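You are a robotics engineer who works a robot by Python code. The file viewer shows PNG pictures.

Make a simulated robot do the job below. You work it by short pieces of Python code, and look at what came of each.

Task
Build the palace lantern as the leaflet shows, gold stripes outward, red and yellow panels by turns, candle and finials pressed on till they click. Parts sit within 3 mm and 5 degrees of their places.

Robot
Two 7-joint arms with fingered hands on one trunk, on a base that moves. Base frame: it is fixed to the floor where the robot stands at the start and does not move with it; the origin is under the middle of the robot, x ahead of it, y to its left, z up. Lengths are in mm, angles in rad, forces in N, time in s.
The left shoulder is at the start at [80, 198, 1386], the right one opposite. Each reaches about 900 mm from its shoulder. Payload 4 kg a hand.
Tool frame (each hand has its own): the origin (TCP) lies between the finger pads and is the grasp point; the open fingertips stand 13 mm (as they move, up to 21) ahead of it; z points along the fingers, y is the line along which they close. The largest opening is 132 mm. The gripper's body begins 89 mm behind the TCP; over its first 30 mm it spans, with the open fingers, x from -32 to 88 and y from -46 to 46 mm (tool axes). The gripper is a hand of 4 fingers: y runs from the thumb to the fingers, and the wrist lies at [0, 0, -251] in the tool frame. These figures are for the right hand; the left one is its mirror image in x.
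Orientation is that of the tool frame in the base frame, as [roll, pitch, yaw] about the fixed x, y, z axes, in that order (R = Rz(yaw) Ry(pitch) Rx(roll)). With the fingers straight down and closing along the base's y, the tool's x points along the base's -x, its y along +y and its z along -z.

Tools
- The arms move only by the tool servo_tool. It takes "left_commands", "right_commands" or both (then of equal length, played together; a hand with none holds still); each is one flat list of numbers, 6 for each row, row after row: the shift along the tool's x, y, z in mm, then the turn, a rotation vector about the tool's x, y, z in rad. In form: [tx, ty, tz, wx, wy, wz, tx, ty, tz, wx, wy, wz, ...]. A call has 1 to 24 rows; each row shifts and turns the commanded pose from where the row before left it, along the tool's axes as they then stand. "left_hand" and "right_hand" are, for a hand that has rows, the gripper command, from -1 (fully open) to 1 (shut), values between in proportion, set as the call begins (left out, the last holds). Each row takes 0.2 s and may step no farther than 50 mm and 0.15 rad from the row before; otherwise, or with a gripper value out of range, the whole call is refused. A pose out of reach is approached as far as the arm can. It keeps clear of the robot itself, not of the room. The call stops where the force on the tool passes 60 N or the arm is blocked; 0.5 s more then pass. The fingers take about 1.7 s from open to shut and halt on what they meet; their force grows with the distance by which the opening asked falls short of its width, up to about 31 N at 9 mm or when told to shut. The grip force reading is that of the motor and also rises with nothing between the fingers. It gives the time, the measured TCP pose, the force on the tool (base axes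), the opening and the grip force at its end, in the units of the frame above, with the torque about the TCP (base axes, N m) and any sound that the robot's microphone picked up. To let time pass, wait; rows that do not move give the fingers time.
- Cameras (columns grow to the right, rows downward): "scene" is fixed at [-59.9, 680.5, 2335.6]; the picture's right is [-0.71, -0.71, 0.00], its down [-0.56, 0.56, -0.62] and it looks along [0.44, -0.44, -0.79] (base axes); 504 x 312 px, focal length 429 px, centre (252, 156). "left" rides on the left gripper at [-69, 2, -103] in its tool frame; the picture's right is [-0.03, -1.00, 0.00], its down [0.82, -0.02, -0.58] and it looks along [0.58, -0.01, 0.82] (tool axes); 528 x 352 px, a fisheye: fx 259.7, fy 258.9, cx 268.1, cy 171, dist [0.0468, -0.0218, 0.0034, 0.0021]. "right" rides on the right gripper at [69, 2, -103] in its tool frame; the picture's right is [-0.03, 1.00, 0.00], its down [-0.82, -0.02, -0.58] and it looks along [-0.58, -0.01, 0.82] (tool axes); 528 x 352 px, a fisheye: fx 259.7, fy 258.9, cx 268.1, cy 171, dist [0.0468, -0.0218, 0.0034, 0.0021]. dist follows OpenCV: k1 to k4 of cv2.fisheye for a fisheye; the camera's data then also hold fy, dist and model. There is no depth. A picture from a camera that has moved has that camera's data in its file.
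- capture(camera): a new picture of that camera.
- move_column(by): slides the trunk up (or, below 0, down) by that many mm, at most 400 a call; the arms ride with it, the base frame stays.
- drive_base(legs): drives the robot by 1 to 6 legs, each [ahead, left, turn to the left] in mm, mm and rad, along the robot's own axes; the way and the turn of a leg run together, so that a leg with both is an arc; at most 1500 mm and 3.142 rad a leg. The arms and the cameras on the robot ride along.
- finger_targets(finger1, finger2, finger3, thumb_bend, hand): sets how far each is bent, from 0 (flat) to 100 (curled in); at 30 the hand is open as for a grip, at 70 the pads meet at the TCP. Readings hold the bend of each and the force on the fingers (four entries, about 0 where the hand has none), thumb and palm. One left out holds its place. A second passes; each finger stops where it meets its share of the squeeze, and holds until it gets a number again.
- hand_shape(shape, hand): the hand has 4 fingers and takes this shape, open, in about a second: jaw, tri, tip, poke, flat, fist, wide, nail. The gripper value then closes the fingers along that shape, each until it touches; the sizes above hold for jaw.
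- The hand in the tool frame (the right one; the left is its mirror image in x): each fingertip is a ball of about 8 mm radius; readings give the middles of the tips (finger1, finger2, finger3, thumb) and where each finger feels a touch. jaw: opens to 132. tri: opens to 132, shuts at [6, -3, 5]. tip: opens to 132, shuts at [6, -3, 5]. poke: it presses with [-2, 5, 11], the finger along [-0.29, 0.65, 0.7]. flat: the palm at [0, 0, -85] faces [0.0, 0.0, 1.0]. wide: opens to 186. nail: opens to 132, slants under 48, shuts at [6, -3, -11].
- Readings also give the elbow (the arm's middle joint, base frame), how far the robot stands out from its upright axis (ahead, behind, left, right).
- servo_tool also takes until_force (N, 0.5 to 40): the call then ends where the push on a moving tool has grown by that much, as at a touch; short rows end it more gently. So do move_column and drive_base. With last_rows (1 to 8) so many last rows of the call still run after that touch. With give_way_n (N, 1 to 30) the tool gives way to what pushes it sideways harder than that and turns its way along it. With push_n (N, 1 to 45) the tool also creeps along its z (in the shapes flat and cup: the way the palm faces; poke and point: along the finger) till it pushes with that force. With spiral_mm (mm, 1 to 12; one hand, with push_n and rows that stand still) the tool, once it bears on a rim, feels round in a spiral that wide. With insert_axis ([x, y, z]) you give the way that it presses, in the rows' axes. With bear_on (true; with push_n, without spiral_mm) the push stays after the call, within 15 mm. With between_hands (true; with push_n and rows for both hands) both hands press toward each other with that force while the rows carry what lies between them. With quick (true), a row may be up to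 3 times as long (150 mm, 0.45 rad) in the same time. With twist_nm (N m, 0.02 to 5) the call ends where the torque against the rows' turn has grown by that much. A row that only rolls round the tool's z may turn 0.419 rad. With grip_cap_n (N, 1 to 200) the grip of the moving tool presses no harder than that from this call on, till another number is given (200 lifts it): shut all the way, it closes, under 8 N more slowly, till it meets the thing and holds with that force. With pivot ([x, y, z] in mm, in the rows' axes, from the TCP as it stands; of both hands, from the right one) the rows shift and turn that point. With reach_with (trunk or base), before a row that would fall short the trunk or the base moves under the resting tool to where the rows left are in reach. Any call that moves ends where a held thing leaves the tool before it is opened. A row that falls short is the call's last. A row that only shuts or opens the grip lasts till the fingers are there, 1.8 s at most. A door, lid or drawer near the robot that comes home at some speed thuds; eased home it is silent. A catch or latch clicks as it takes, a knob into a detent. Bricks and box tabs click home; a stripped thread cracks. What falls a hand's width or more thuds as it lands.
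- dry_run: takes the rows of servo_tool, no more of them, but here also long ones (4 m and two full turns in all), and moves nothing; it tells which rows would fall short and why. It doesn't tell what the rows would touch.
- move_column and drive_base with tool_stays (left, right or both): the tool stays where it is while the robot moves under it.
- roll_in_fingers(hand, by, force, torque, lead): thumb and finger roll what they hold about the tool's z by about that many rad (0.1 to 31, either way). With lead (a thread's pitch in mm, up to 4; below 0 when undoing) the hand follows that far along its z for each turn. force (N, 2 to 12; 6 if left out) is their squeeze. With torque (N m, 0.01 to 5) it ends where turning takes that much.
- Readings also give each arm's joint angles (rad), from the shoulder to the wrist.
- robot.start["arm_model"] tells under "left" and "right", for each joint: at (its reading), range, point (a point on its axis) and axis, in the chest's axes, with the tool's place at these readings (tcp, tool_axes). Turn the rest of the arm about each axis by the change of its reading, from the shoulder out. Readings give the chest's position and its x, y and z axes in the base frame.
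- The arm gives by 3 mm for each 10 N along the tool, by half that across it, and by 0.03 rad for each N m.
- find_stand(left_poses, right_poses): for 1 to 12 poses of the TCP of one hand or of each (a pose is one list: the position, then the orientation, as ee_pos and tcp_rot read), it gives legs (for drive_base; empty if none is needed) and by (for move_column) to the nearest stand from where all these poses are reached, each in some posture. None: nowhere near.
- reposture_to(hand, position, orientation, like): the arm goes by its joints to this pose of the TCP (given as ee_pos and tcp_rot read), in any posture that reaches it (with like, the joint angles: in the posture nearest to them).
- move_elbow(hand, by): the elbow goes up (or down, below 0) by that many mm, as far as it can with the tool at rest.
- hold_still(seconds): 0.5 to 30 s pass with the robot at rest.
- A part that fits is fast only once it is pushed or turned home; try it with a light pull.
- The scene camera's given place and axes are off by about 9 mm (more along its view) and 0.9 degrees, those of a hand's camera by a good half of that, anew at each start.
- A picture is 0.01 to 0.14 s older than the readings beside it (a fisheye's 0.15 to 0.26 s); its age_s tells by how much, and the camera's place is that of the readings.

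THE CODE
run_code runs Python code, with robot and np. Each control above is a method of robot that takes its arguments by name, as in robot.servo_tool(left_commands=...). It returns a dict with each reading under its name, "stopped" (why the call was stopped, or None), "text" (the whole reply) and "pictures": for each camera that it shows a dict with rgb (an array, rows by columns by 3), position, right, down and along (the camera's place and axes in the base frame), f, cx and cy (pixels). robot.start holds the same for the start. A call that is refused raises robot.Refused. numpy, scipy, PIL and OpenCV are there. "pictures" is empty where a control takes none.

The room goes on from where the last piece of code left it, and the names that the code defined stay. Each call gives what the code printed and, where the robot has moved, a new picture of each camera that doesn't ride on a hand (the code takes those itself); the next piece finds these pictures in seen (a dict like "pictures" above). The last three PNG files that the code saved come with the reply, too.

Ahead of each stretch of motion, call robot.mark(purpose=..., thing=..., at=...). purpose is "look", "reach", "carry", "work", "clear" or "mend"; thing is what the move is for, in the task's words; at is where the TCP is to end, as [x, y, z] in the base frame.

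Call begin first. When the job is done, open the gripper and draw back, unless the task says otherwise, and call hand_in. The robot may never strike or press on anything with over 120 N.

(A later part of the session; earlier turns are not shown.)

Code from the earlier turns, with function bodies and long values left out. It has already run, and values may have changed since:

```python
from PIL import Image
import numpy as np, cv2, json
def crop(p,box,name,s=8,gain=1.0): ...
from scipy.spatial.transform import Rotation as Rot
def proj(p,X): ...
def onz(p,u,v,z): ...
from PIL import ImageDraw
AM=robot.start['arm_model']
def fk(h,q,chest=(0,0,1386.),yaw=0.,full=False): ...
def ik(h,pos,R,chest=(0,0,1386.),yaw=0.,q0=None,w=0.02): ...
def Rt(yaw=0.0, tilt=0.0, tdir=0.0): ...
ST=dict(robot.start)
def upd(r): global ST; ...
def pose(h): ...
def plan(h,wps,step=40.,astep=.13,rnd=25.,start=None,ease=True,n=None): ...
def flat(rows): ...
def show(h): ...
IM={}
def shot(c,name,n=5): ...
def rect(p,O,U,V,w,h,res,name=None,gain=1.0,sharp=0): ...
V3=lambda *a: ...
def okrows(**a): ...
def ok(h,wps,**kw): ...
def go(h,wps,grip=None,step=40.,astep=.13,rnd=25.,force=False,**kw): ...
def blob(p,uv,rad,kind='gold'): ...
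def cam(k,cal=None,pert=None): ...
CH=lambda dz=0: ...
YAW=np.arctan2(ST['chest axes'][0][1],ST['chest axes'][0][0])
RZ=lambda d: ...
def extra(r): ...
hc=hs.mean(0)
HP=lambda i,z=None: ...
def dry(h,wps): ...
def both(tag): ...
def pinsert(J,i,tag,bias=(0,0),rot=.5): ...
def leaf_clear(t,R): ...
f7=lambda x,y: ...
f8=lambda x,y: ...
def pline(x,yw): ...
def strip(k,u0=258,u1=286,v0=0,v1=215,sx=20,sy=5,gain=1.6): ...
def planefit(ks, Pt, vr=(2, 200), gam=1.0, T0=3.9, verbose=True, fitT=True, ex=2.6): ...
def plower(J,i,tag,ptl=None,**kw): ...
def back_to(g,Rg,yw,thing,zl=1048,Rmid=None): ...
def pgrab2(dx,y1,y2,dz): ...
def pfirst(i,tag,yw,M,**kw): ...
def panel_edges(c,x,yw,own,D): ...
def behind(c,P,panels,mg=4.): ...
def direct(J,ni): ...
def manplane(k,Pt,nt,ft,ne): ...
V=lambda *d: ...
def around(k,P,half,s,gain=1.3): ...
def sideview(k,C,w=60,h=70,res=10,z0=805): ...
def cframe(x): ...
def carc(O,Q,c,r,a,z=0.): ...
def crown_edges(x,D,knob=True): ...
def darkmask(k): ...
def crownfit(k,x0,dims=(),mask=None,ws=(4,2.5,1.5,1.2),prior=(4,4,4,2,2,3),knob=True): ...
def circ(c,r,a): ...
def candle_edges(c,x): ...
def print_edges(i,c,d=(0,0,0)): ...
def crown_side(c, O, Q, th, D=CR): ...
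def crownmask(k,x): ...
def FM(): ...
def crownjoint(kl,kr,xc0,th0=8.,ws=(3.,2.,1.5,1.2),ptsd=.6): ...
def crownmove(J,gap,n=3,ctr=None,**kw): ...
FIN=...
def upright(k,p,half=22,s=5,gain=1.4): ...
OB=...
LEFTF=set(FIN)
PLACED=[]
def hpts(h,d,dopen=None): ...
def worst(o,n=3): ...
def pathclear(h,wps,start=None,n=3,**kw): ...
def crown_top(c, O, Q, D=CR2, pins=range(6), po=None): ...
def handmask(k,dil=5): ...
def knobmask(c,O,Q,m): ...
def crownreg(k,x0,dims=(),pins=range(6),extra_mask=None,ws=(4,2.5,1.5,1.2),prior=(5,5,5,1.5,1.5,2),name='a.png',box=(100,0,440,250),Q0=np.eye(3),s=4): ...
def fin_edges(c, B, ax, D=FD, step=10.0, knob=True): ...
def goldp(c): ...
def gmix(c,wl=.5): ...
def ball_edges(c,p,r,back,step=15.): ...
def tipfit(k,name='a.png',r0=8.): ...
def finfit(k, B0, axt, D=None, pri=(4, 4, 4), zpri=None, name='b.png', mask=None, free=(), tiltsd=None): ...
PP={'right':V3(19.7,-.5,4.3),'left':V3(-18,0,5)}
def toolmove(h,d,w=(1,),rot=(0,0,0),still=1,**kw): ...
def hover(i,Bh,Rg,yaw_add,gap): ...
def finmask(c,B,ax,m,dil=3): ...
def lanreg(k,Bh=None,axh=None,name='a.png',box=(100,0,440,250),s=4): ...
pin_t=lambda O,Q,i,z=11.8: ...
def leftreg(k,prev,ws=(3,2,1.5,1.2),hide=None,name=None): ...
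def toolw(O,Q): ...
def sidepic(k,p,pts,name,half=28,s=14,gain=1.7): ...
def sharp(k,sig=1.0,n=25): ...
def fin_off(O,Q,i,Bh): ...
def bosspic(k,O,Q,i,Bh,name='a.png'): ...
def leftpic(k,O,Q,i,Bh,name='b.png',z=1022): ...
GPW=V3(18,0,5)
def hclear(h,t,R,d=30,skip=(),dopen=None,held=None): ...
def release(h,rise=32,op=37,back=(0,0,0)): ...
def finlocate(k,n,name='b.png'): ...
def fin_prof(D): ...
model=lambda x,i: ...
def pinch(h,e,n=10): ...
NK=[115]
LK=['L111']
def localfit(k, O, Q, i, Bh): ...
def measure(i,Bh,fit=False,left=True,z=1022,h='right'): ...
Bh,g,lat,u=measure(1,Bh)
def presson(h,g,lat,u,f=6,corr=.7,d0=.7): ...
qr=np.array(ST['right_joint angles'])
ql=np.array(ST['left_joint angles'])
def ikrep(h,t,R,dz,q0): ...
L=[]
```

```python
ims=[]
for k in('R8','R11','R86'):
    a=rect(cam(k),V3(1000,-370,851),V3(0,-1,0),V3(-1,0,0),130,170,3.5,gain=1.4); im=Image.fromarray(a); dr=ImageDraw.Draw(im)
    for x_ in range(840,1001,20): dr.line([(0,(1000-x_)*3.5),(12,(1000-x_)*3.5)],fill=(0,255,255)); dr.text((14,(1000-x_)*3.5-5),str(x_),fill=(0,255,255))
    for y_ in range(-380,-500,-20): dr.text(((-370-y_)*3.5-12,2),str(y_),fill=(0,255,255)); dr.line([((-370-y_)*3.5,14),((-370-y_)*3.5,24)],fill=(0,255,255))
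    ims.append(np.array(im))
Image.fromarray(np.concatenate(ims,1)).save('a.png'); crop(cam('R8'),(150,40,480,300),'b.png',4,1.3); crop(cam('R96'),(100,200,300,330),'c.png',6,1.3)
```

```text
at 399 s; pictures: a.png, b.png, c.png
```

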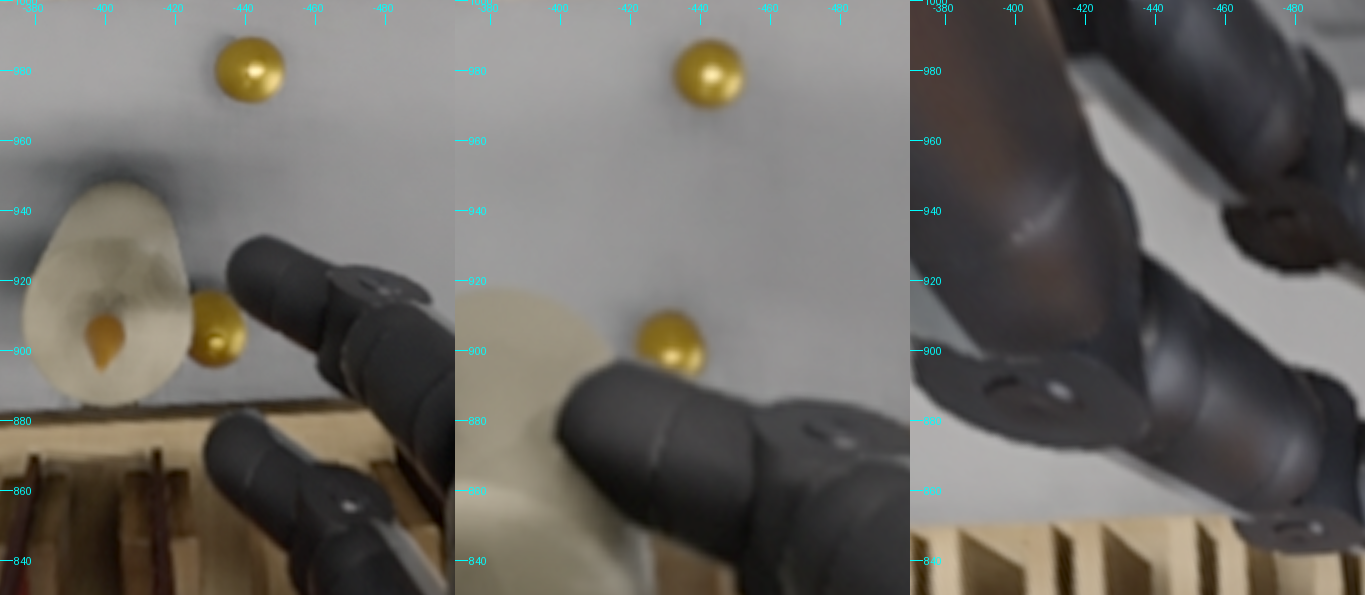

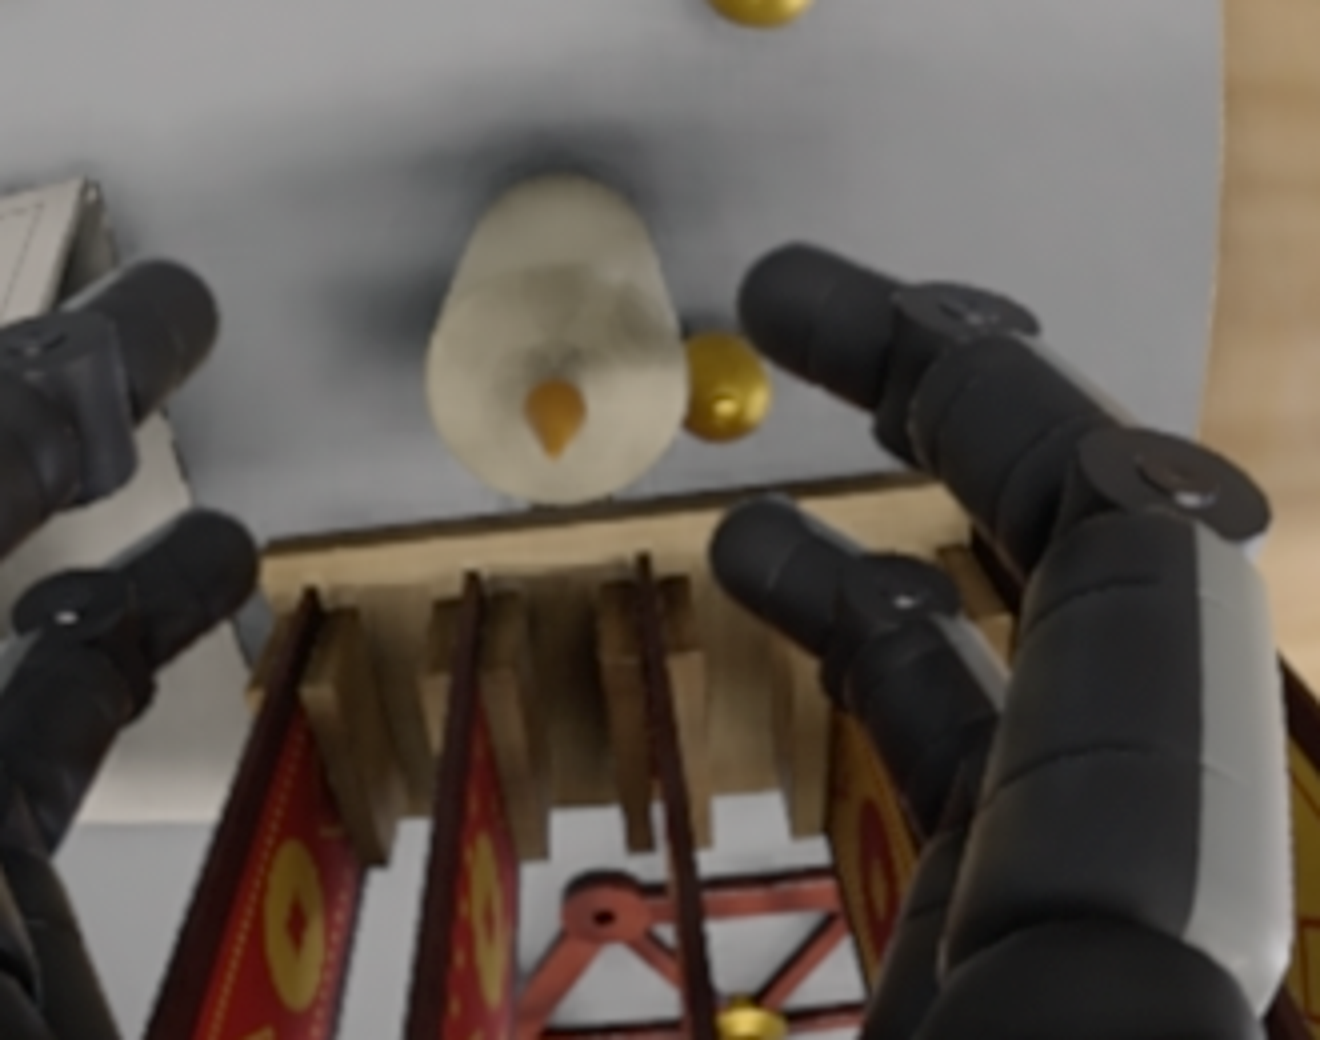

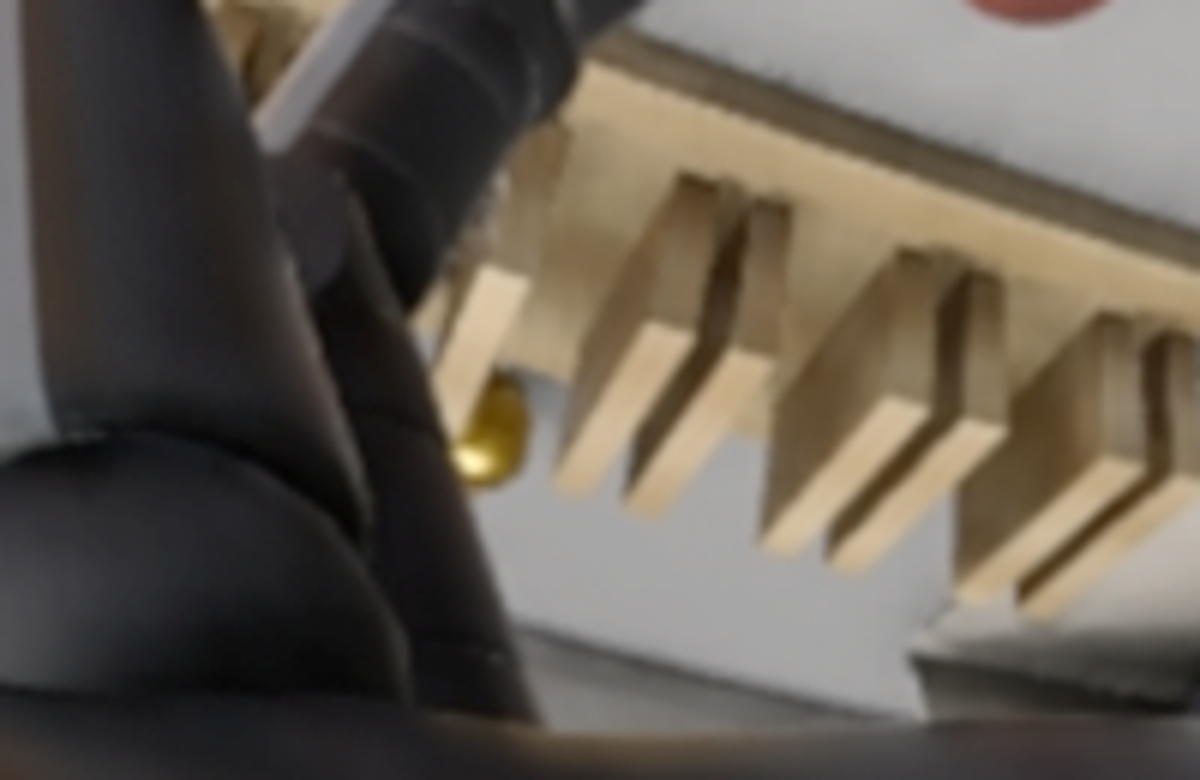

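```python
OB['prack']=(V3(783,-557,800),V3(856,-323,852)); OB['pplate']=(V3(768,-560,800),V3(872,-320,821))
def armpath(h,wps,dz,q0,start=None):
    _,Pp,Rr=plan(h,wps,step=30,start=start); q=np.array(q0); out=[]
    for p,R in zip(Pp,Rr):
        q,e,pts,m=ikrep(h,p,R,dz,q); A=np.r_[np.linspace(pts[1],pts[3],12),np.linspace(pts[3],pts[5],12)]
        dl=np.hypot(np.maximum(np.linalg.norm(A[:,:2]-hc[:2],axis=1)-97,0),np.maximum(A[:,2]-1031,0)).min()
        E=np.r_[np.linspace(V3(783,111,1076),V3(805,-309,1076),40),np.linspace(V3(805,-309,1076),V3(954,-302,810),30),np.linspace(V3(783,111,1076),V3(933,118,810),30)]
        out.append((e,m,dl,np.linalg.norm(A[:,None]-E[None],axis=2).min()))
    out=np.array(out); print(' maxerr %.1f margin %.2f lantern %.0f leaf %.0f'%(out[:,0].max(),out[:,1].min(),out[:,2].min(),out[:,3].min()),'q',q.round(2),'elbow',pts[3].round(),'wrist',pts[5].round()); return q
tl_,Rl=pose('left')
for dz,tl in((-85,27),(-140,22),(-140,27)):
    R=Rt(190,tl,10); t=FIN['fd']-R@V3(-18,0,5); print('fd',dz,tl)
    q=armpath('left',[(V3(720,385,930),Rt(150,tl,-30)),(t+V3(-15,0,60),R),(t,R)],dz,ql,start=(tl_+V3(0,0,dz),Rl))
    R2=Rt(108,tl,-72); t2=HP(4,1045)-R2@V3(-18,0,5)
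    q=armpath('left',[(t+V3(-15,0,60),R),(V3(760,330,1060),Rt(150,tl,-30)),(t2,R2)],dz,q,start=(t,R))
tr,Rr_=pose('right')
for n,dz,tl,yw,i in(('ff',-85,20,0,3),('ff',-140,15,0,3),('fe',-140,28,-14,0),('fe',-160,26,-14,0)):
    R=Rt(yw,tl,yw); t=FIN[n]-R@GPW; o=hclear('right',t,R,26,skip=(n,'ff')); o.pop('counter'); print(n,dz,tl,worst(o,3))
    q=armpath('right',[(V3(660,-200,950),Rt(40,15,40)),(V3(740,-430,930),R),(t+V3(-15,0,70),R),(t,R)],dz,qr,start=(V3(600,20,1060+dz),Rr_))
    R2=Rt(55,tl,55); t2=HP(i,1045)-R2@GPW
    q=armpath('right',[(t+V3(-15,0,70),R),(V3(720,-420,950),R),(V3(660,-100,1050),Rt(35,tl,35)),(t2+V3(0,-30,20),R2),(t2,R2)],dz,q,start=(t,R))
```

```text
fd -85 27
 maxerr 0.0 margin 0.02 lantern 55 leaf 139 q [0.13 0.82 0.09 0.55 2.84 1.17 1.21] elbow [ 538.  201. 1129.] wrist [ 831.  263. 1060.]
 maxerr 23.8 margin 0.02 lantern 60 leaf 139 q [ 0.53 -0.29  1.64  0.71  2.42  2.84 -1.29] elbow [ 368.  214. 1155.] wrist [ 603.  378. 1266.]
fd -140 22
 maxerr 0.0 margin 0.09 lantern 29 leaf 139 q [0.13 0.89 0.12 0.57 2.75 1.43 1.13] elbow [ 553.  204. 1099.] wrist [ 852.  267. 1068.]
 maxerr 54.9 margin 0.02 lantern 46 leaf 139 q [ 0.5  -0.3   1.64  0.87  2.4   2.84 -1.21] elbow [ 369.  210. 1098.] wrist [ 592.  355. 1252.]
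fd -140 27
 maxerr 0.0 margin 0.09 lantern 23 leaf 140 q [0.13 0.72 0.25 0.67 2.76 1.39 1.14] elbow [ 531.  200. 1072.] wrist [ 831.  263. 1060.]
 maxerr 52.0 margin 0.02 lantern 33 leaf 140 q [ 0.54 -0.28  1.64  0.82  2.5   2.84 -1.2 ] elbow [ 369.  217. 1101.] wrist [ 588.  375. 1246.]
ff -85 20 [('pplate', 14), ('prack', 17), ('fe', 35)]
 maxerr 0.0 margin 0.04 lantern 235 leaf 111 q [0.42 0.65 0.18 0.77 2.82 1.51 0.78] elbow [ 535. -333. 1098.] wrist [ 824. -434. 1071.]
 maxerr 0.0 margin 0.04 lantern 200 leaf 111 q [-1.06  0.54  0.62  1.05  2.19  2.37  0.83] elbow [ 405.  -19. 1139.] wrist [ 517.  223. 1292.]
ff -140 15 [('pplate', 14), ('prack', 20), ('fe', 33)]
 maxerr 0.0 margin 0.06 lantern 193 leaf 105 q [0.4  0.73 0.24 0.74 2.68 1.75 0.71] elbow [ 555. -336. 1071.] wrist [ 846. -434. 1076.]
 maxerr 21.5 margin 0.02 lantern 198 leaf 105 q [-1.05  0.65  0.83  0.7   2.12  2.49  0.74] elbow [ 414.   -4. 1151.] wrist [ 529.  241. 1297.]
fe -140 28 [('wall', 16), ('prack', 24), ('pplate', 53)]
 maxerr 0.0 margin 0.03 lantern 193 leaf 86 q [ 0.37  1.01 -0.02  0.53  2.83  1.21  1.19] elbow [ 588. -335. 1110.] wrist [ 879. -420. 1059.]
 maxerr 0.0 margin 0.03 lantern 213 leaf 86 q [-0.72  0.16  1.04  1.25  2.18  2.57  0.43] elbow [ 434. -109. 1069.] wrist [ 589.   52. 1280.]
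fe -160 26 [('wall', 15), ('prack', 28), ('pplate', 57)]
 maxerr 0.0 margin 0.02 lantern 179 leaf 86 q [ 0.36  1.05 -0.02  0.51  2.8   1.29  1.17] elbow [ 595. -337. 1105.] wrist [ 887. -422. 1062.]
 maxerr 0.5 margin 0.02 lantern 212 leaf 86 q [-0.73  0.18  1.16  1.09  2.13  2.63  0.38] elbow [ 438. -105. 1075.] wrist [ 594.   58. 1283.]
at 399 s; pictures: none, as the robot has not moved
```

```python
def armclear(pts):
    A=np.r_[np.linspace(pts[1],pts[3],15),np.linspace(pts[3],pts[5],15)]; rad=np.r_[np.full(15,60.),np.linspace(60,42,15)]
    O_=np.array([HP(i,1020) for i in range(6)]+[V3(hc[0],hc[1],1020)]); return (np.linalg.norm(A[:,None]-O_[None],axis=2)-rad[:,None]-12).min()
def armpath2(h,wps,ch,q0,start,yaw=YAW):
    _,Pp,Rr=plan(h,wps,step=30,start=start); q=np.array(q0); out=[]; rg=np.array(AM[h]['range'])
    for p,R in zip(Pp,Rr):
        q,e=ik(h,p,R,ch,yaw,q); pts=fk(h,q,ch,yaw,True)[2]; out.append((e,float(np.minimum(q-rg[:,0],rg[:,1]-q).min()),armclear(pts)))
    out=np.array(out); print('  maxerr %.1f margin %.2f (end %.2f) arm clear %.0f'%(out[:,0].max(),out[:,1].min(),out[-1,1],out[:,2].min()),'q',q.round(2),'elbow',pts[3].round()); return q
for dy,dz,tl in((0,-85,27),(200,-70,27),(200,-85,25),(280,-85,27),(350,-100,27)):
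    ch=CH(dz)+V3(0,dy,0); sh=V3(265,144+dy,0); hd_=np.degrees(np.arctan2(281-sh[1],930-265)); R=Rt(180+hd_,tl,hd_); t=FIN['fd']-R@V3(-18,0,5); print('dy',dy,'dz',dz,'tilt',tl,'heading',round(hd_))
    q=armpath2('left',[(t+V3(-40,0,70),R),(t,R)],ch,ql,(tl_+V3(0,dy,dz),Rl))
    h2=np.degrees(np.arctan2(285-sh[1],642-265)); R2=Rt(180+h2,tl,h2); t2=HP(4,1045)-R2@V3(-18,0,5)
    q=armpath2('left',[(t+V3(-15,0,60),R),(V3(740,300,1060),R2),(t2,R2)],ch,q,(t,R))
print(robot.find_stand(left_poses=[list(map(float,np.r_[t,Rot.from_matrix(R).as_euler('xyz')]))]))
```

```text
dy 0 dz -85 tilt 27 heading 12
  maxerr 0.0 margin 0.02 (end 0.04) arm clear -10 q [0.12 0.84 0.03 0.61 2.82 1.18 1.25] elbow [ 537.  200. 1125.]
  maxerr 0.0 margin 0.04 (end 0.22) arm clear -1 q [ 0.28 -0.38  1.16  1.68  2.05  2.64  0.47] elbow [ 342.  172. 1067.]
dy 200 dz -70 tilt 27 heading -5
  maxerr 0.0 margin 0.04 (end 0.04) arm clear 16 q [-0.17  0.78  0.04  0.65  2.82  1.18  1.25] elbow [ 531.  318. 1125.]
  maxerr 0.0 margin 0.04 (end 0.28) arm clear 18 q [-0.24 -0.47  1.13  1.78  2.09  2.58  0.52] elbow [ 321.  335. 1072.]
dy 200 dz -85 tilt 25 heading -5
  maxerr 0.0 margin 0.07 (end 0.07) arm clear 15 q [-0.17  0.79  0.09  0.61  2.8   1.25  1.22] elbow [ 538.  318. 1121.]
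  maxerr 0.0 margin 0.07 (end 0.22) arm clear 19 q [-0.24 -0.52  1.3   1.64  2.04  2.64  0.47] elbow [ 327.  334. 1078.]
dy 280 dz -85 tilt 27 heading -12
  maxerr 0.0 margin 0.04 (end 0.04) arm clear 31 q [-0.29  0.84  0.06  0.57  2.82  1.17  1.25] elbow [ 539.  365. 1129.]
  maxerr 0.0 margin 0.04 (end 0.29) arm clear 34 q [-0.44 -0.44  1.23  1.64  2.1   2.57  0.53] elbow [ 336.  398. 1074.]
dy 350 dz -100 tilt 27 heading -18
  maxerr 0.2 margin 0.02 (end 0.02) arm clear 52 q [-0.39  1.08 -0.21  0.54  2.84  1.1   1.27] elbow [ 552.  402. 1144.]
  maxerr 0.2 margin 0.02 (end 0.03) arm clear 54 q [-0.59 -0.16  1.01  1.67  1.87  2.83  0.3 ] elbow [ 375.  433. 1053.]
{'stopped': None, 'text': 'legs: [[0.0, 75.0, 0.0], [0.0, 0.0, -0.524]]\nby: -300.0', 'legs': [[0.0, 75.0, 0.0], [0.0, 0.0, -0.524]], 'by': -300.0, 'pictures': {}}
at 399 s; pictures: scene
```

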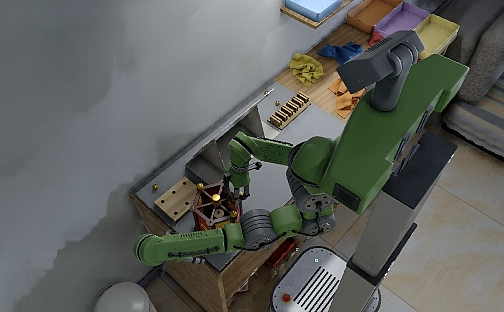

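```python
release('right',36)
FIN['ff']=V3(896,-432.5,824); Rg=Rt(0,20,0); tg=FIN['ff']-Rg@GPW; t,R=pose('right')
wps=[(t+V3(12,-60,6),R),(V3(660,-200,1020),Rt(40,17,40)),(V3(730,-432,985),Rg),(tg+V3(-4,0,45+70),Rg)]
print(ok('right',wps,rnd=70),pathclear('right',wps,d=26,n=5),dry('right',wps))
shot('left','L124',10); leftreg('L124',LK[0]); LK[0]='L124'; NK[0]=125; crop(cam('L124'),(160,180,360,320),'c.png',6,1.8)
shot('right','R124'); crop(cam('R124'),(100,0,440,250),'a.png',4,1.4)
```

```text
right pos [ 569.1  154.6 1058.7] rot [3.135, 0.177, -1.821] F [-0.4, 0.8, 0.7] T [0.0, 0.03, -0.01] open 37.5 grip 0.0 q [-0.866, 0.033, 0.984, 1.11, 2.182, 2.567, 0.194] chest z 1402.3 t 401.4
[[18.2, 27.0, 4.5], [-18.2, 25.5, 5.6], [-18.4, -26.5, 5.1], [17.4, -25.8, 5.5]] [0.1, 0.1, 0.1, 0.1, 0.0, 0.1]
True [('p1', 20), ('knob', 30), ('p2', 36), ('lantern', 41), ('p0', 52)] every row is in reach
L124 d [ 0.1   1.34  0.39 -0.47  0.35 -1.78] med 0.31
at 401 s; pictures: scene, c.png, a.png
```

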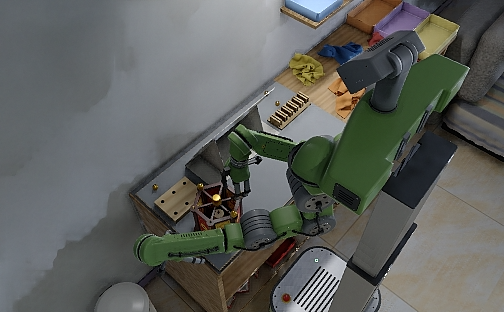

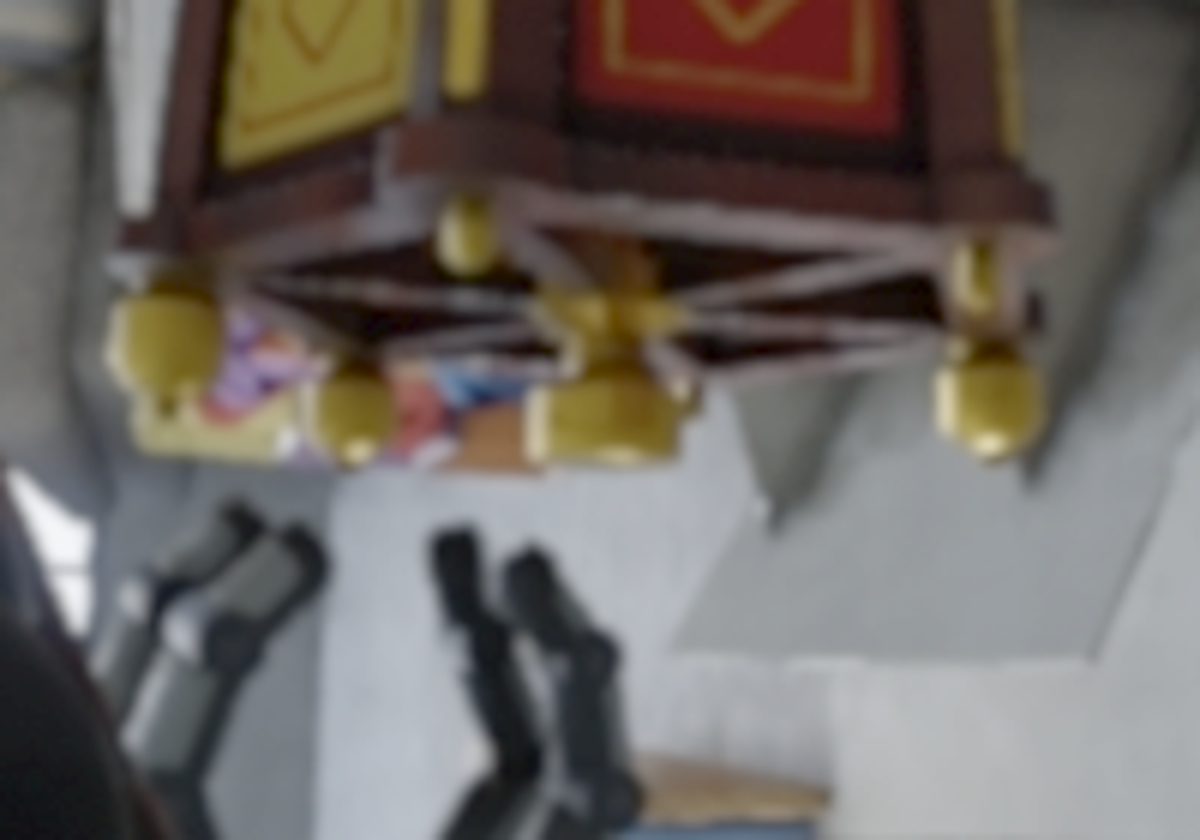

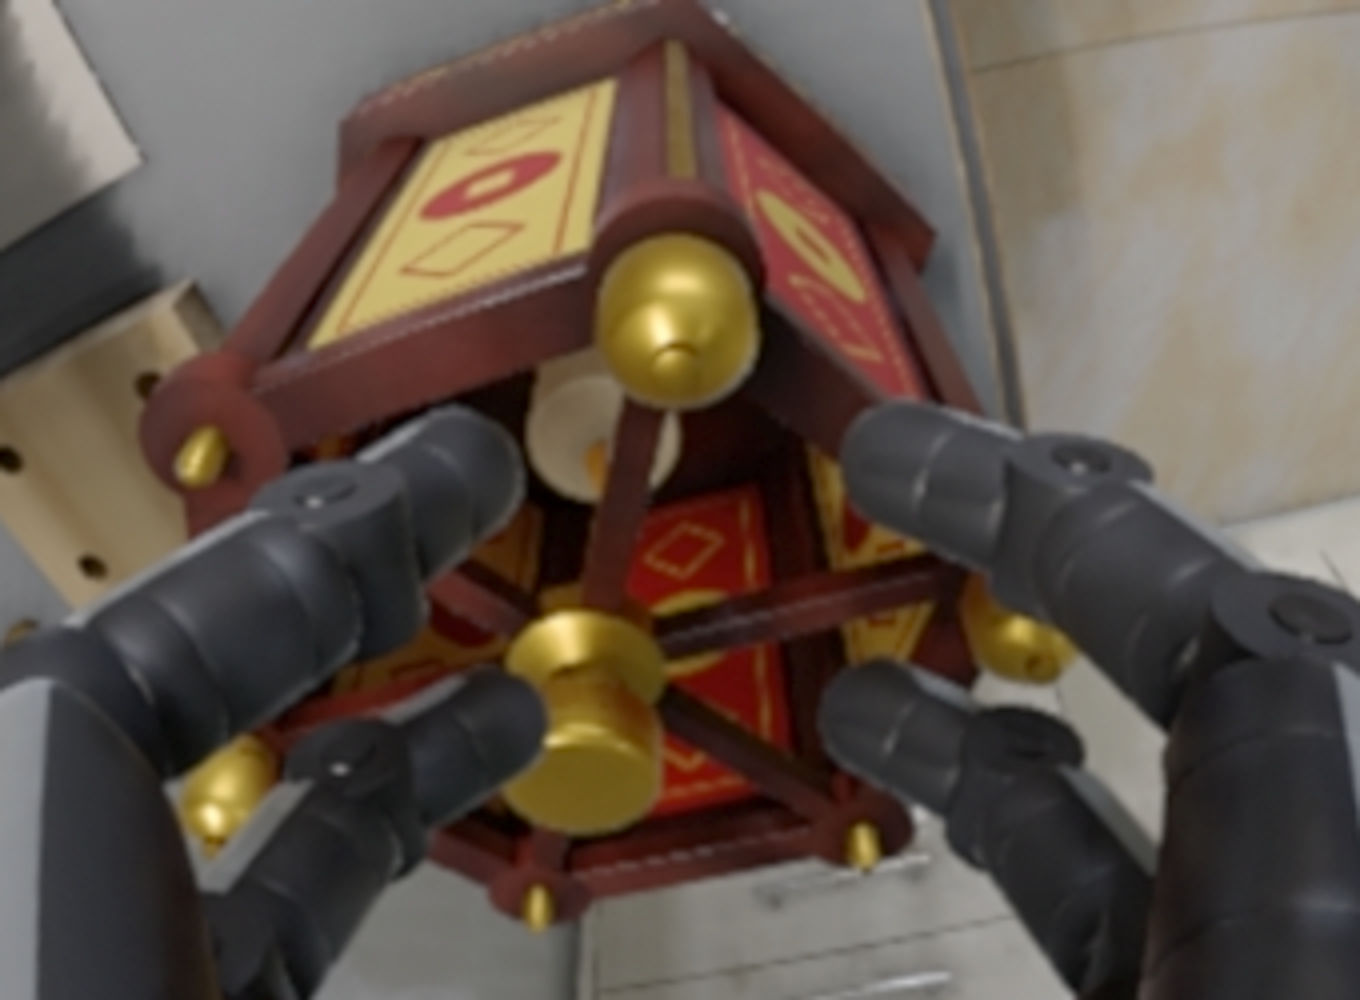

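```python
robot.mark(purpose='reach',thing='finial',at=[float(v) for v in tg.round()])
go('right',wps,rnd=70); t,R=pose('right')
if np.linalg.norm(t-wps[-1][0])<10:
    r=upd(robot.move_column(by=-70)); extra(r); show('right'); show('left')
shot('right','R125'); NK[0]=126; crop(cam('R125'),(0,0,528,352),'a.png',2,1.3); Bt,up=finlocate('R125','ff'); d=Bt+14*up-PP['right']; print(d)
```

```text
right pos [ 912.2 -431.4  950.6] rot [3.139, 0.351, 3.142] F [-1.0, -0.1, -0.2] T [-0.02, -0.02, -0.05] open 37.5 grip 0.1 q [0.41, 0.6, 0.283, 0.81, 2.773, 1.625, 0.75] chest z 1404.3 t 406.7
 err [5.   1.1  0.75] [ 0.14 -0.11  0.07]
right pos [ 911.5 -431.3  880.2] rot [3.139, 0.351, -3.141] F [-0.5, 0.1, 0.1] T [0.0, 0.03, 0.01] open 37.5 grip 0.1 q [0.41, 0.597, 0.283, 0.815, 2.772, 1.627, 0.75] chest z 1333.3 t 408.2
left pos [548.7 402.2 936.1] rot [3.138, -0.522, -1.255] F [-0.4, 0.9, -0.2] T [-0.02, -0.01, -0.01] open 132.1 grip 0.0 q [0.923, -0.161, 1.37, 0.52, 2.372, 2.772, -1.763] chest z 1333.3 t 408.2
R125 foot in tool [41.85 -2.38 58.73] sd [0.19 0.08 0.68] med 0.11
world [ 891.12 -434.24  810.8 ]
[17.36 -1.86 40.07]
at 408 s; pictures: scene, a.png, b.png
```

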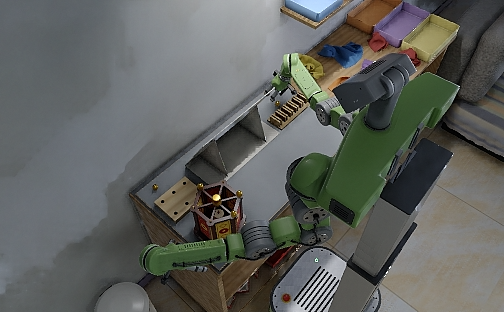

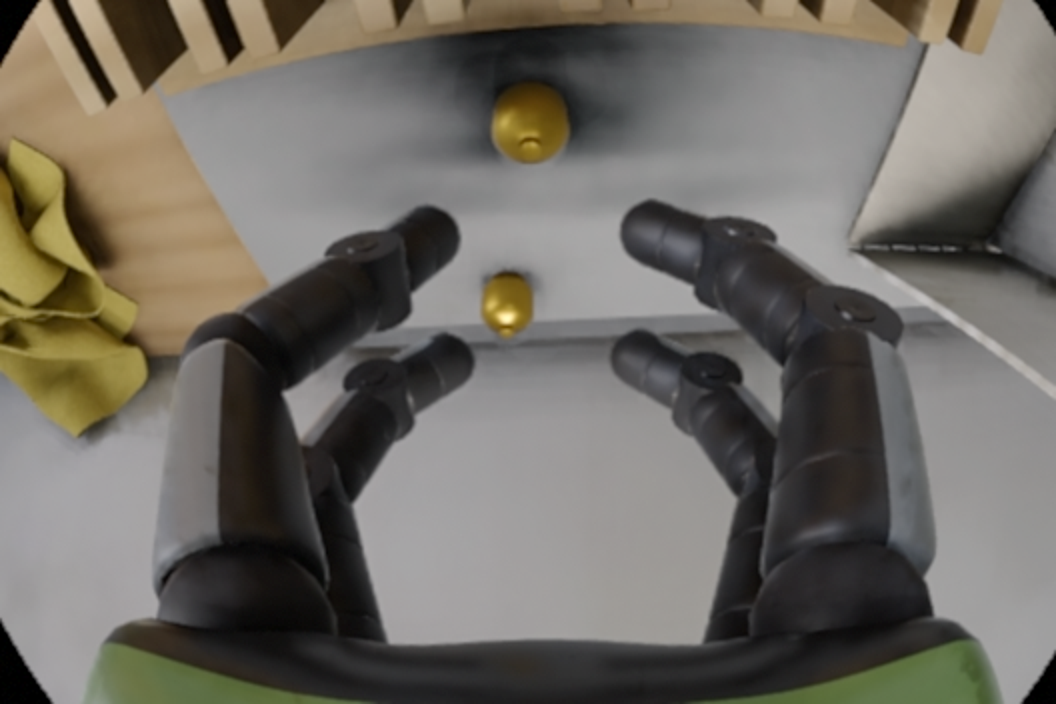

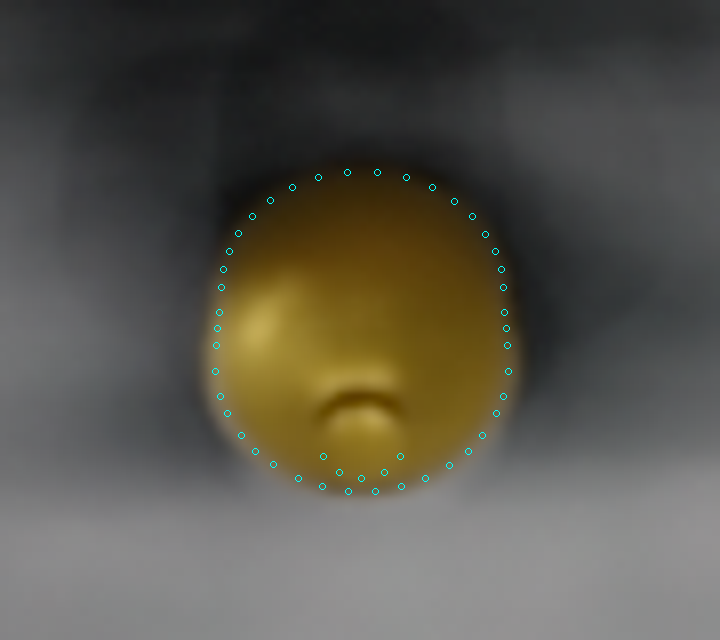

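```python
c=cam('R125')
print('rails',[onz(c,u_/2,v_/2,851).round() for u_,v_ in((378,29),(446,23),(580,12),(650,9),(780,16),(838,24))])
print('plate',[onz(c,u_/2,v_/2,820).round() for u_,v_ in((400,42),(530,27),(700,28))])
print('wall foot',[onz(c,u_/2,v_/2,810).round() for u_,v_ in((400,328),(560,317),(700,313),(900,308))])
crop(c,(190,120,350,200),'a.png',8,1.3)
Be,_=finlocate('R125','fe')
t,R=pose('right'); o=hclear('right',t+R@d,R,26,skip=('ff',)); print(worst(o,4))
```

```text
rails [array([ 849., -464.,  851.]), array([ 850., -450.,  851.]), array([ 848., -423.,  851.]), array([ 847., -409.,  851.]), array([ 846., -381.,  851.]), array([ 845., -366.,  851.])]
plate [array([ 865., -468.,  820.]), array([ 863., -433.,  820.]), array([ 862., -388.,  820.])]
wall foot [array([1009., -501.,  810.]), array([1003., -424.,  810.]), array([1002., -357.,  810.]), array([ 998., -241.,  810.])]
R125 foot in tool [-37.99 -14.53  89.23] sd [0.56 0.11 0.87] med 0.2
world [ 976.59 -446.31  809.43]
[('counter', 7), ('pplate', 14), ('prack', 16), ('fe', 36)]
at 408 s; pictures: a.png, b.png
```

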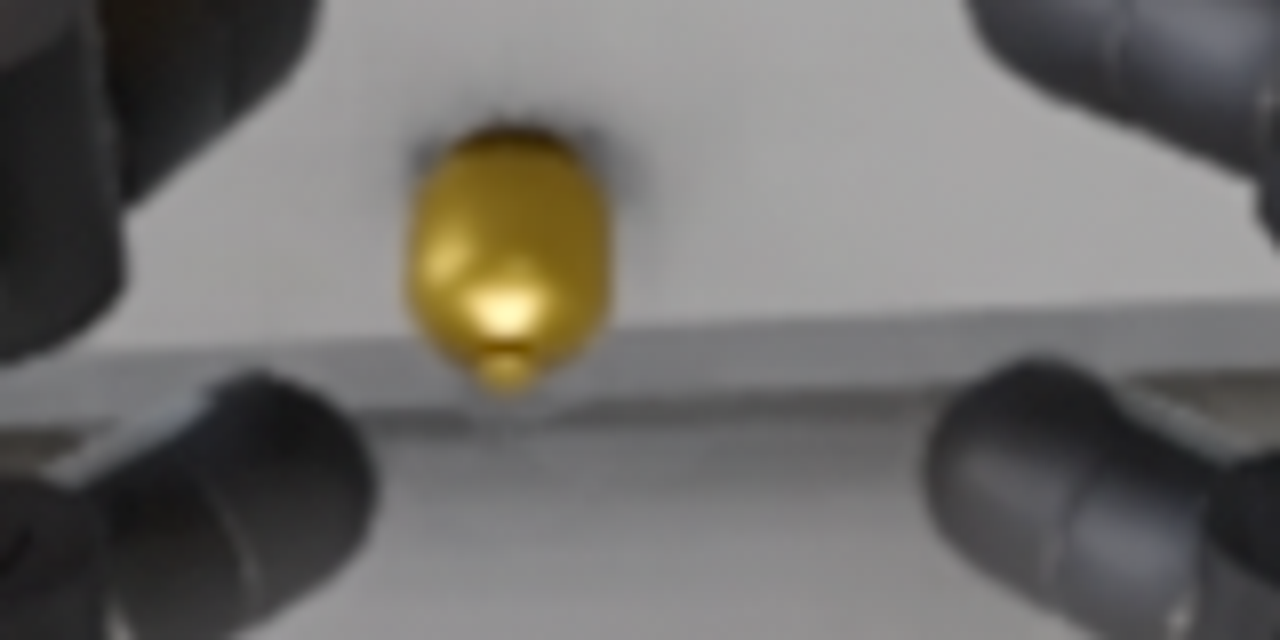

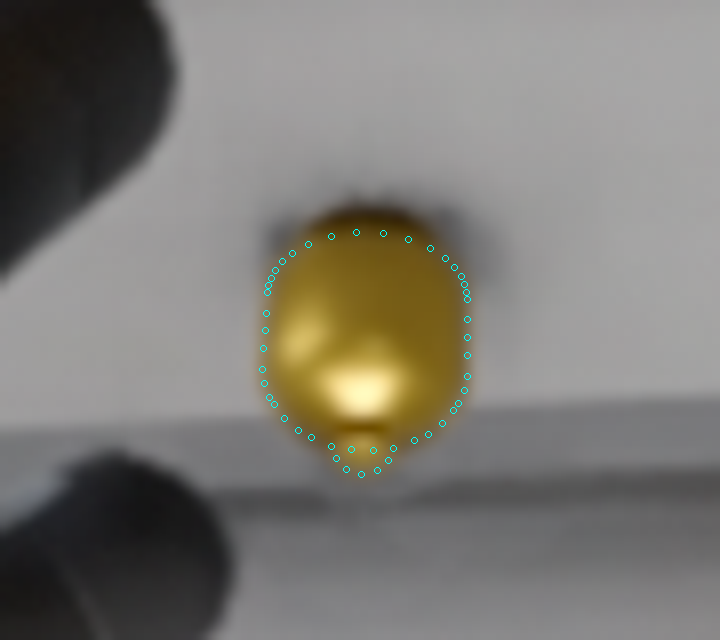

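```python
FIN['fe']=V3(976.6,-446.3,824)
assert okrows(right_commands=[float(v) for v in np.r_[d,0,0,0]])
toolmove('right',d+V3(0,0,-1.),(2,3,3,2,1))
shot('right','R126'); NK[0]=127; Bt2=finfit('R126',Bt-d,up,zpri=1.,mask=handmask('R126',1)); e=Bt2+14*up-PP['right']; print('pinch error',e); crop(cam('R126'),(130,30,400,280),'a.png',4,1.3)
```

```text
right pos [ 908.6 -431.8  837.9] rot [3.139, 0.351, 3.141] F [1.1, -0.7, -1.1] T [0.0, -0.04, 0.03] open 37.5 grip 0.0 q [0.412, 0.632, 0.19, 0.749, 2.838, 1.471, 0.794] chest z 1333.4 t 410.0
R126 foot in tool [25.56 -1.86 18.36] sd [0.23 0.07 0.46] med 0.14
pinch error [ 1.08 -1.35 -0.3 ]
at 410 s; pictures: scene, b.png, a.png
```

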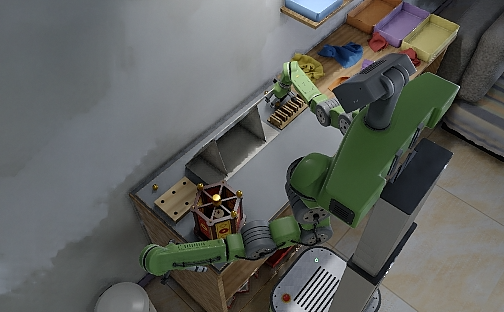

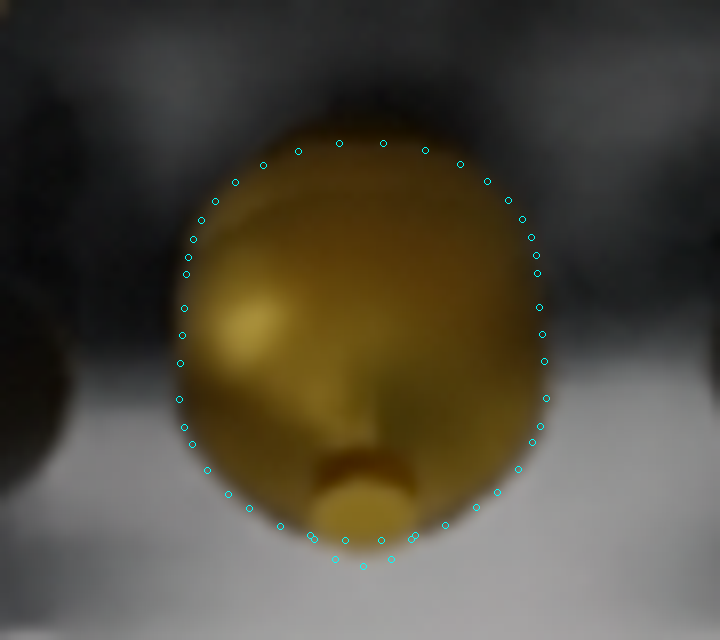

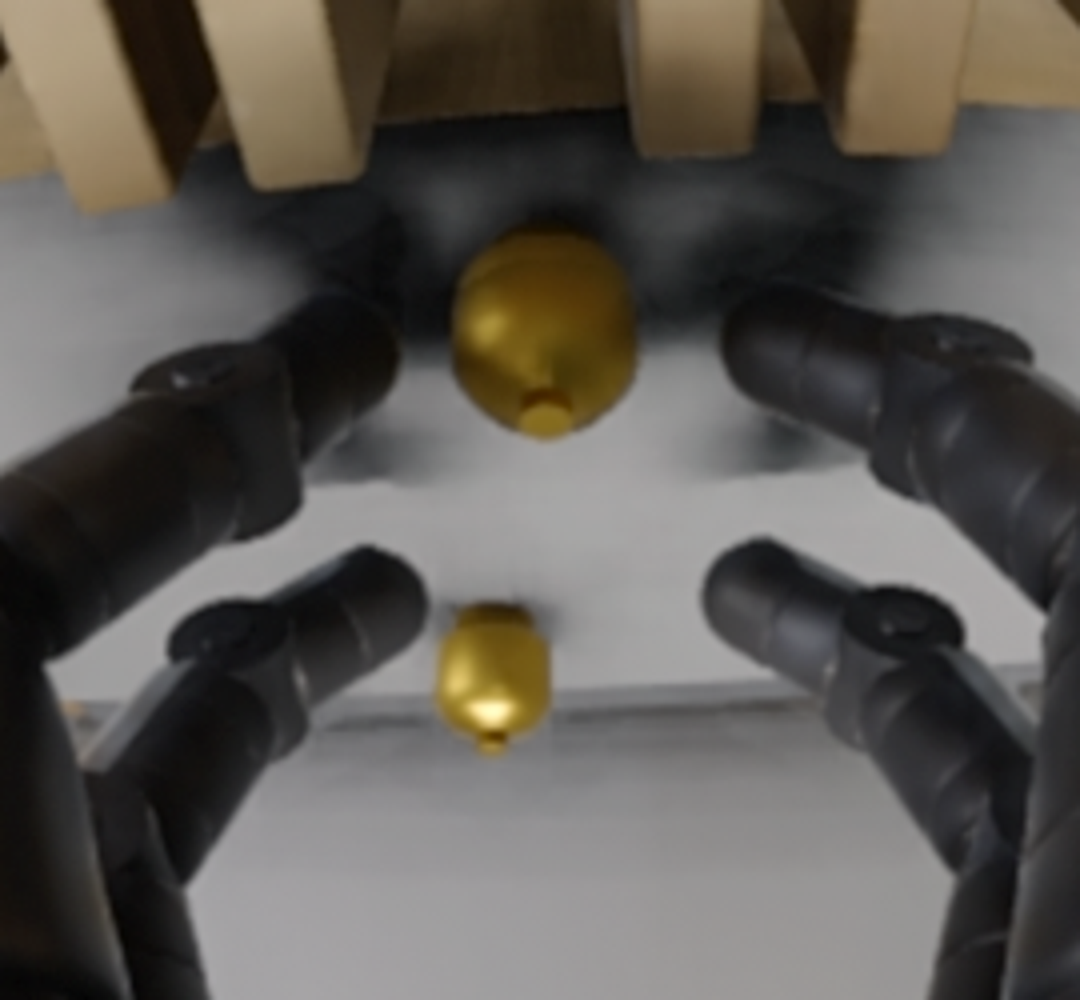

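```python
ims=[]
for k in('R125','R126','R86','R74','R69','R4'):
    c=cam(k); a=rect(c,V3(1090,-380,810),V3(0,-1,0),V3(-1,0,0),100,140,2.4,gain=1.2); im=Image.fromarray(a).resize((240,672)); dr=ImageDraw.Draw(im); print(k,c['position'].round())
    for x_ in range(960,1090,10): dr.line([(0,(1090-x_)*4.8),(8,(1090-x_)*4.8)],fill=(0,255,255)); dr.text((10,(1090-x_)*4.8-5),str(x_),fill=(0,255,255))
    ims.append(np.array(im))
Image.fromarray(np.concatenate(ims,1)).save('a.png')
```

```text
R125 [ 811. -432.  957.]
R126 [ 809. -432.  915.]
R86 [ 755. -539. 1078.]
R74 [ 750. -499. 1072.]
R69 [ 751. -460. 1073.]
R4 [ 671. -486. 1173.]
at 410 s; pictures: a.png
```

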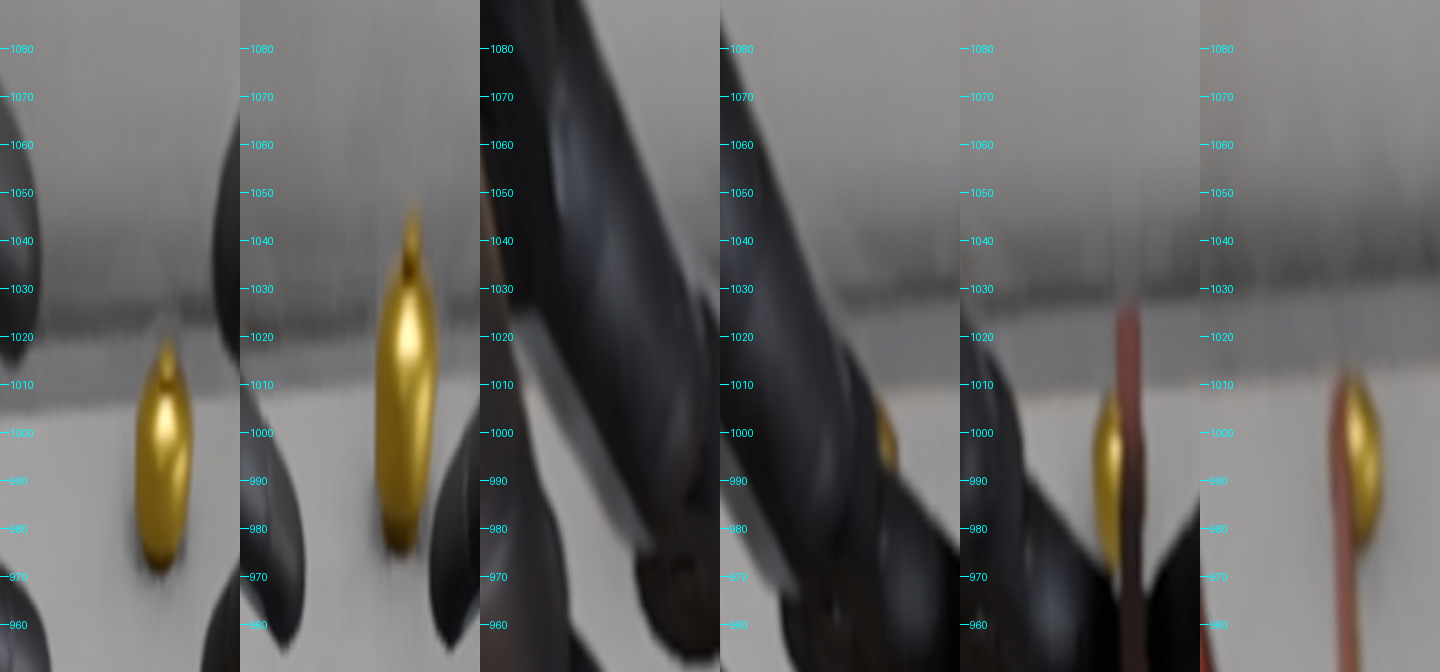

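```python
pinch('right',(.8,-1.3,0))
shot('right','R127'); NK[0]=128; Bh=finfit('R127',Bt2-V3(.6,-1,0),up,zpri=.5,mask=handmask('R127',-2))
t,R=pose('right'); th_,Rh=hover(3,Bh,R,55,12)
wps=[(t+V3(0,0,80),R),(V3(715,-430,950),R),(V3(650,-120,1040),RZ(35)@R),(V3(610,110,th_[2]+22),Rh),(th_+V3(3,-12,22),Rh),(th_,Rh)]
print(len(plan('right',wps,rnd=55)[0]),ok('right',wps,rnd=55),dry('right',wps),pathclear('right',wps,d=16,skip=('ff',),held=Bh+14*up,n=7))
```

```text
{'left_mean force': [0.13, 0.03, 0.01], 'right_mean force': [-0.1, 0.02, -0.09]} []
right pos [ 907.5 -433.3  837.8] rot [3.139, 0.351, 3.141] F [-0.2, 0.0, 0.4] T [0.0, 0.0, 0.01] open 11.6 grip 8.1 q [0.415, 0.628, 0.192, 0.752, 2.838, 1.473, 0.791] chest z 1333.4 t 412.7
[[17.9, 16.4, 5.3], [-17.5, 6.1, 4.2], [-17.4, -6.0, 4.5], [17.8, -16.5, 5.4]] [6.3, 0.0, 0.1, 0.0, 6.3, 0.1] [[17.2, 9.7, 5.6], None, None, [16.2, -10.5, 6.0]]
R127 foot in tool [23.58 -0.81 18.59] sd [0.28 0.15 0.52] med 0.05
27 True every row is in reach [('counter', 3), ('pplate', 7), ('p3', 11), ('prack', 15), ('knob', 19), ('lantern', 24), ('p1', 26)]
at 413 s; pictures: scene, b.png
```

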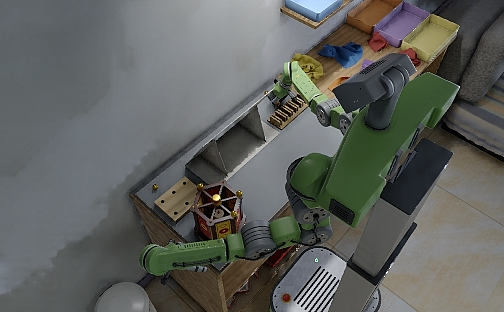

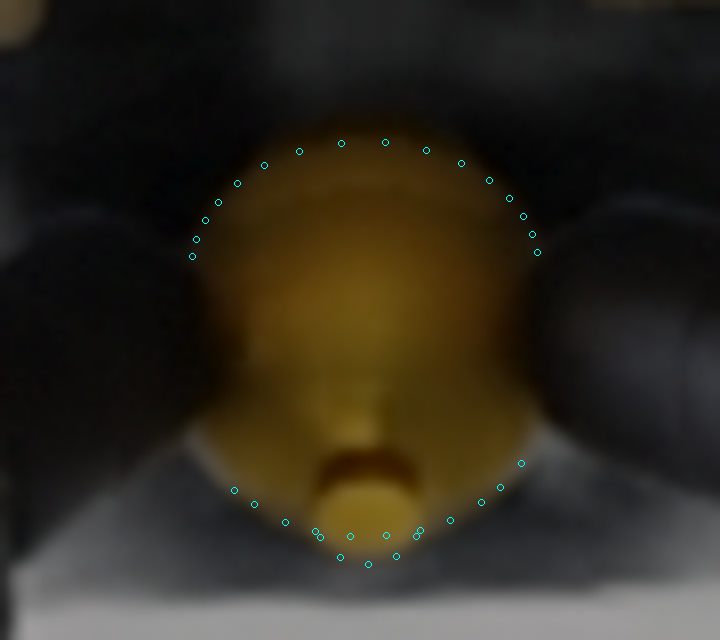

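```python
print(len(plan('right',wps,step=47,astep=.14,rnd=55)[0]))
robot.mark(purpose='carry',thing='finial',at=[float(v) for v in (th_-V3(0,0,24)).round()])
go('right',wps,step=47,astep=.14,rnd=55); print(ST['right_fingertips'],ST['right_finger forces']); LEFTF.discard('ff')
Bh,g,lat,u=measure(3,Bh,True,left=False)
shot('left','L128',10); crop(cam('L128'),(130,120,400,352),'b.png',4,1.6)
```

```text
23
right pos [ 564.6  293.3 1048.3] rot [3.14, 0.346, -2.175] F [-0.4, 0.9, 0.0] T [0.03, -0.02, 0.01] open 10.8 grip 14.5 q [-1.063, 0.532, 0.538, 1.107, 2.225, 2.316, 0.871] chest z 1334.3 t 417.9
 err [-1.44 -0.78 -1.76] [-0.27  0.12  0.4 ]
[[17.9, 15.4, 4.3], [-17.9, 4.7, 3.8], [-18.1, -5.4, 4.7], [17.9, -14.7, 5.1]] [12.3, 0.0, 0.0, 0.1, 12.5, 0.0]
R128 crown [ 60.43 -81.19  27.74  -0.25  -0.2   -0.22] sd [0.12 0.11 0.32 0.23 0.18 0.11] n 70 med 0.21 {}
local [-0.55 -0.74] [0.17 0.09] 0.05 36
R128 foot in tool [22.54 -0.81 19.01] sd [0.16 0.12 0.32] med 0.15
gap 9.25 lateral [-0.    2.56 -0.  ]
at 418 s; pictures: scene, a.png, b.png
```

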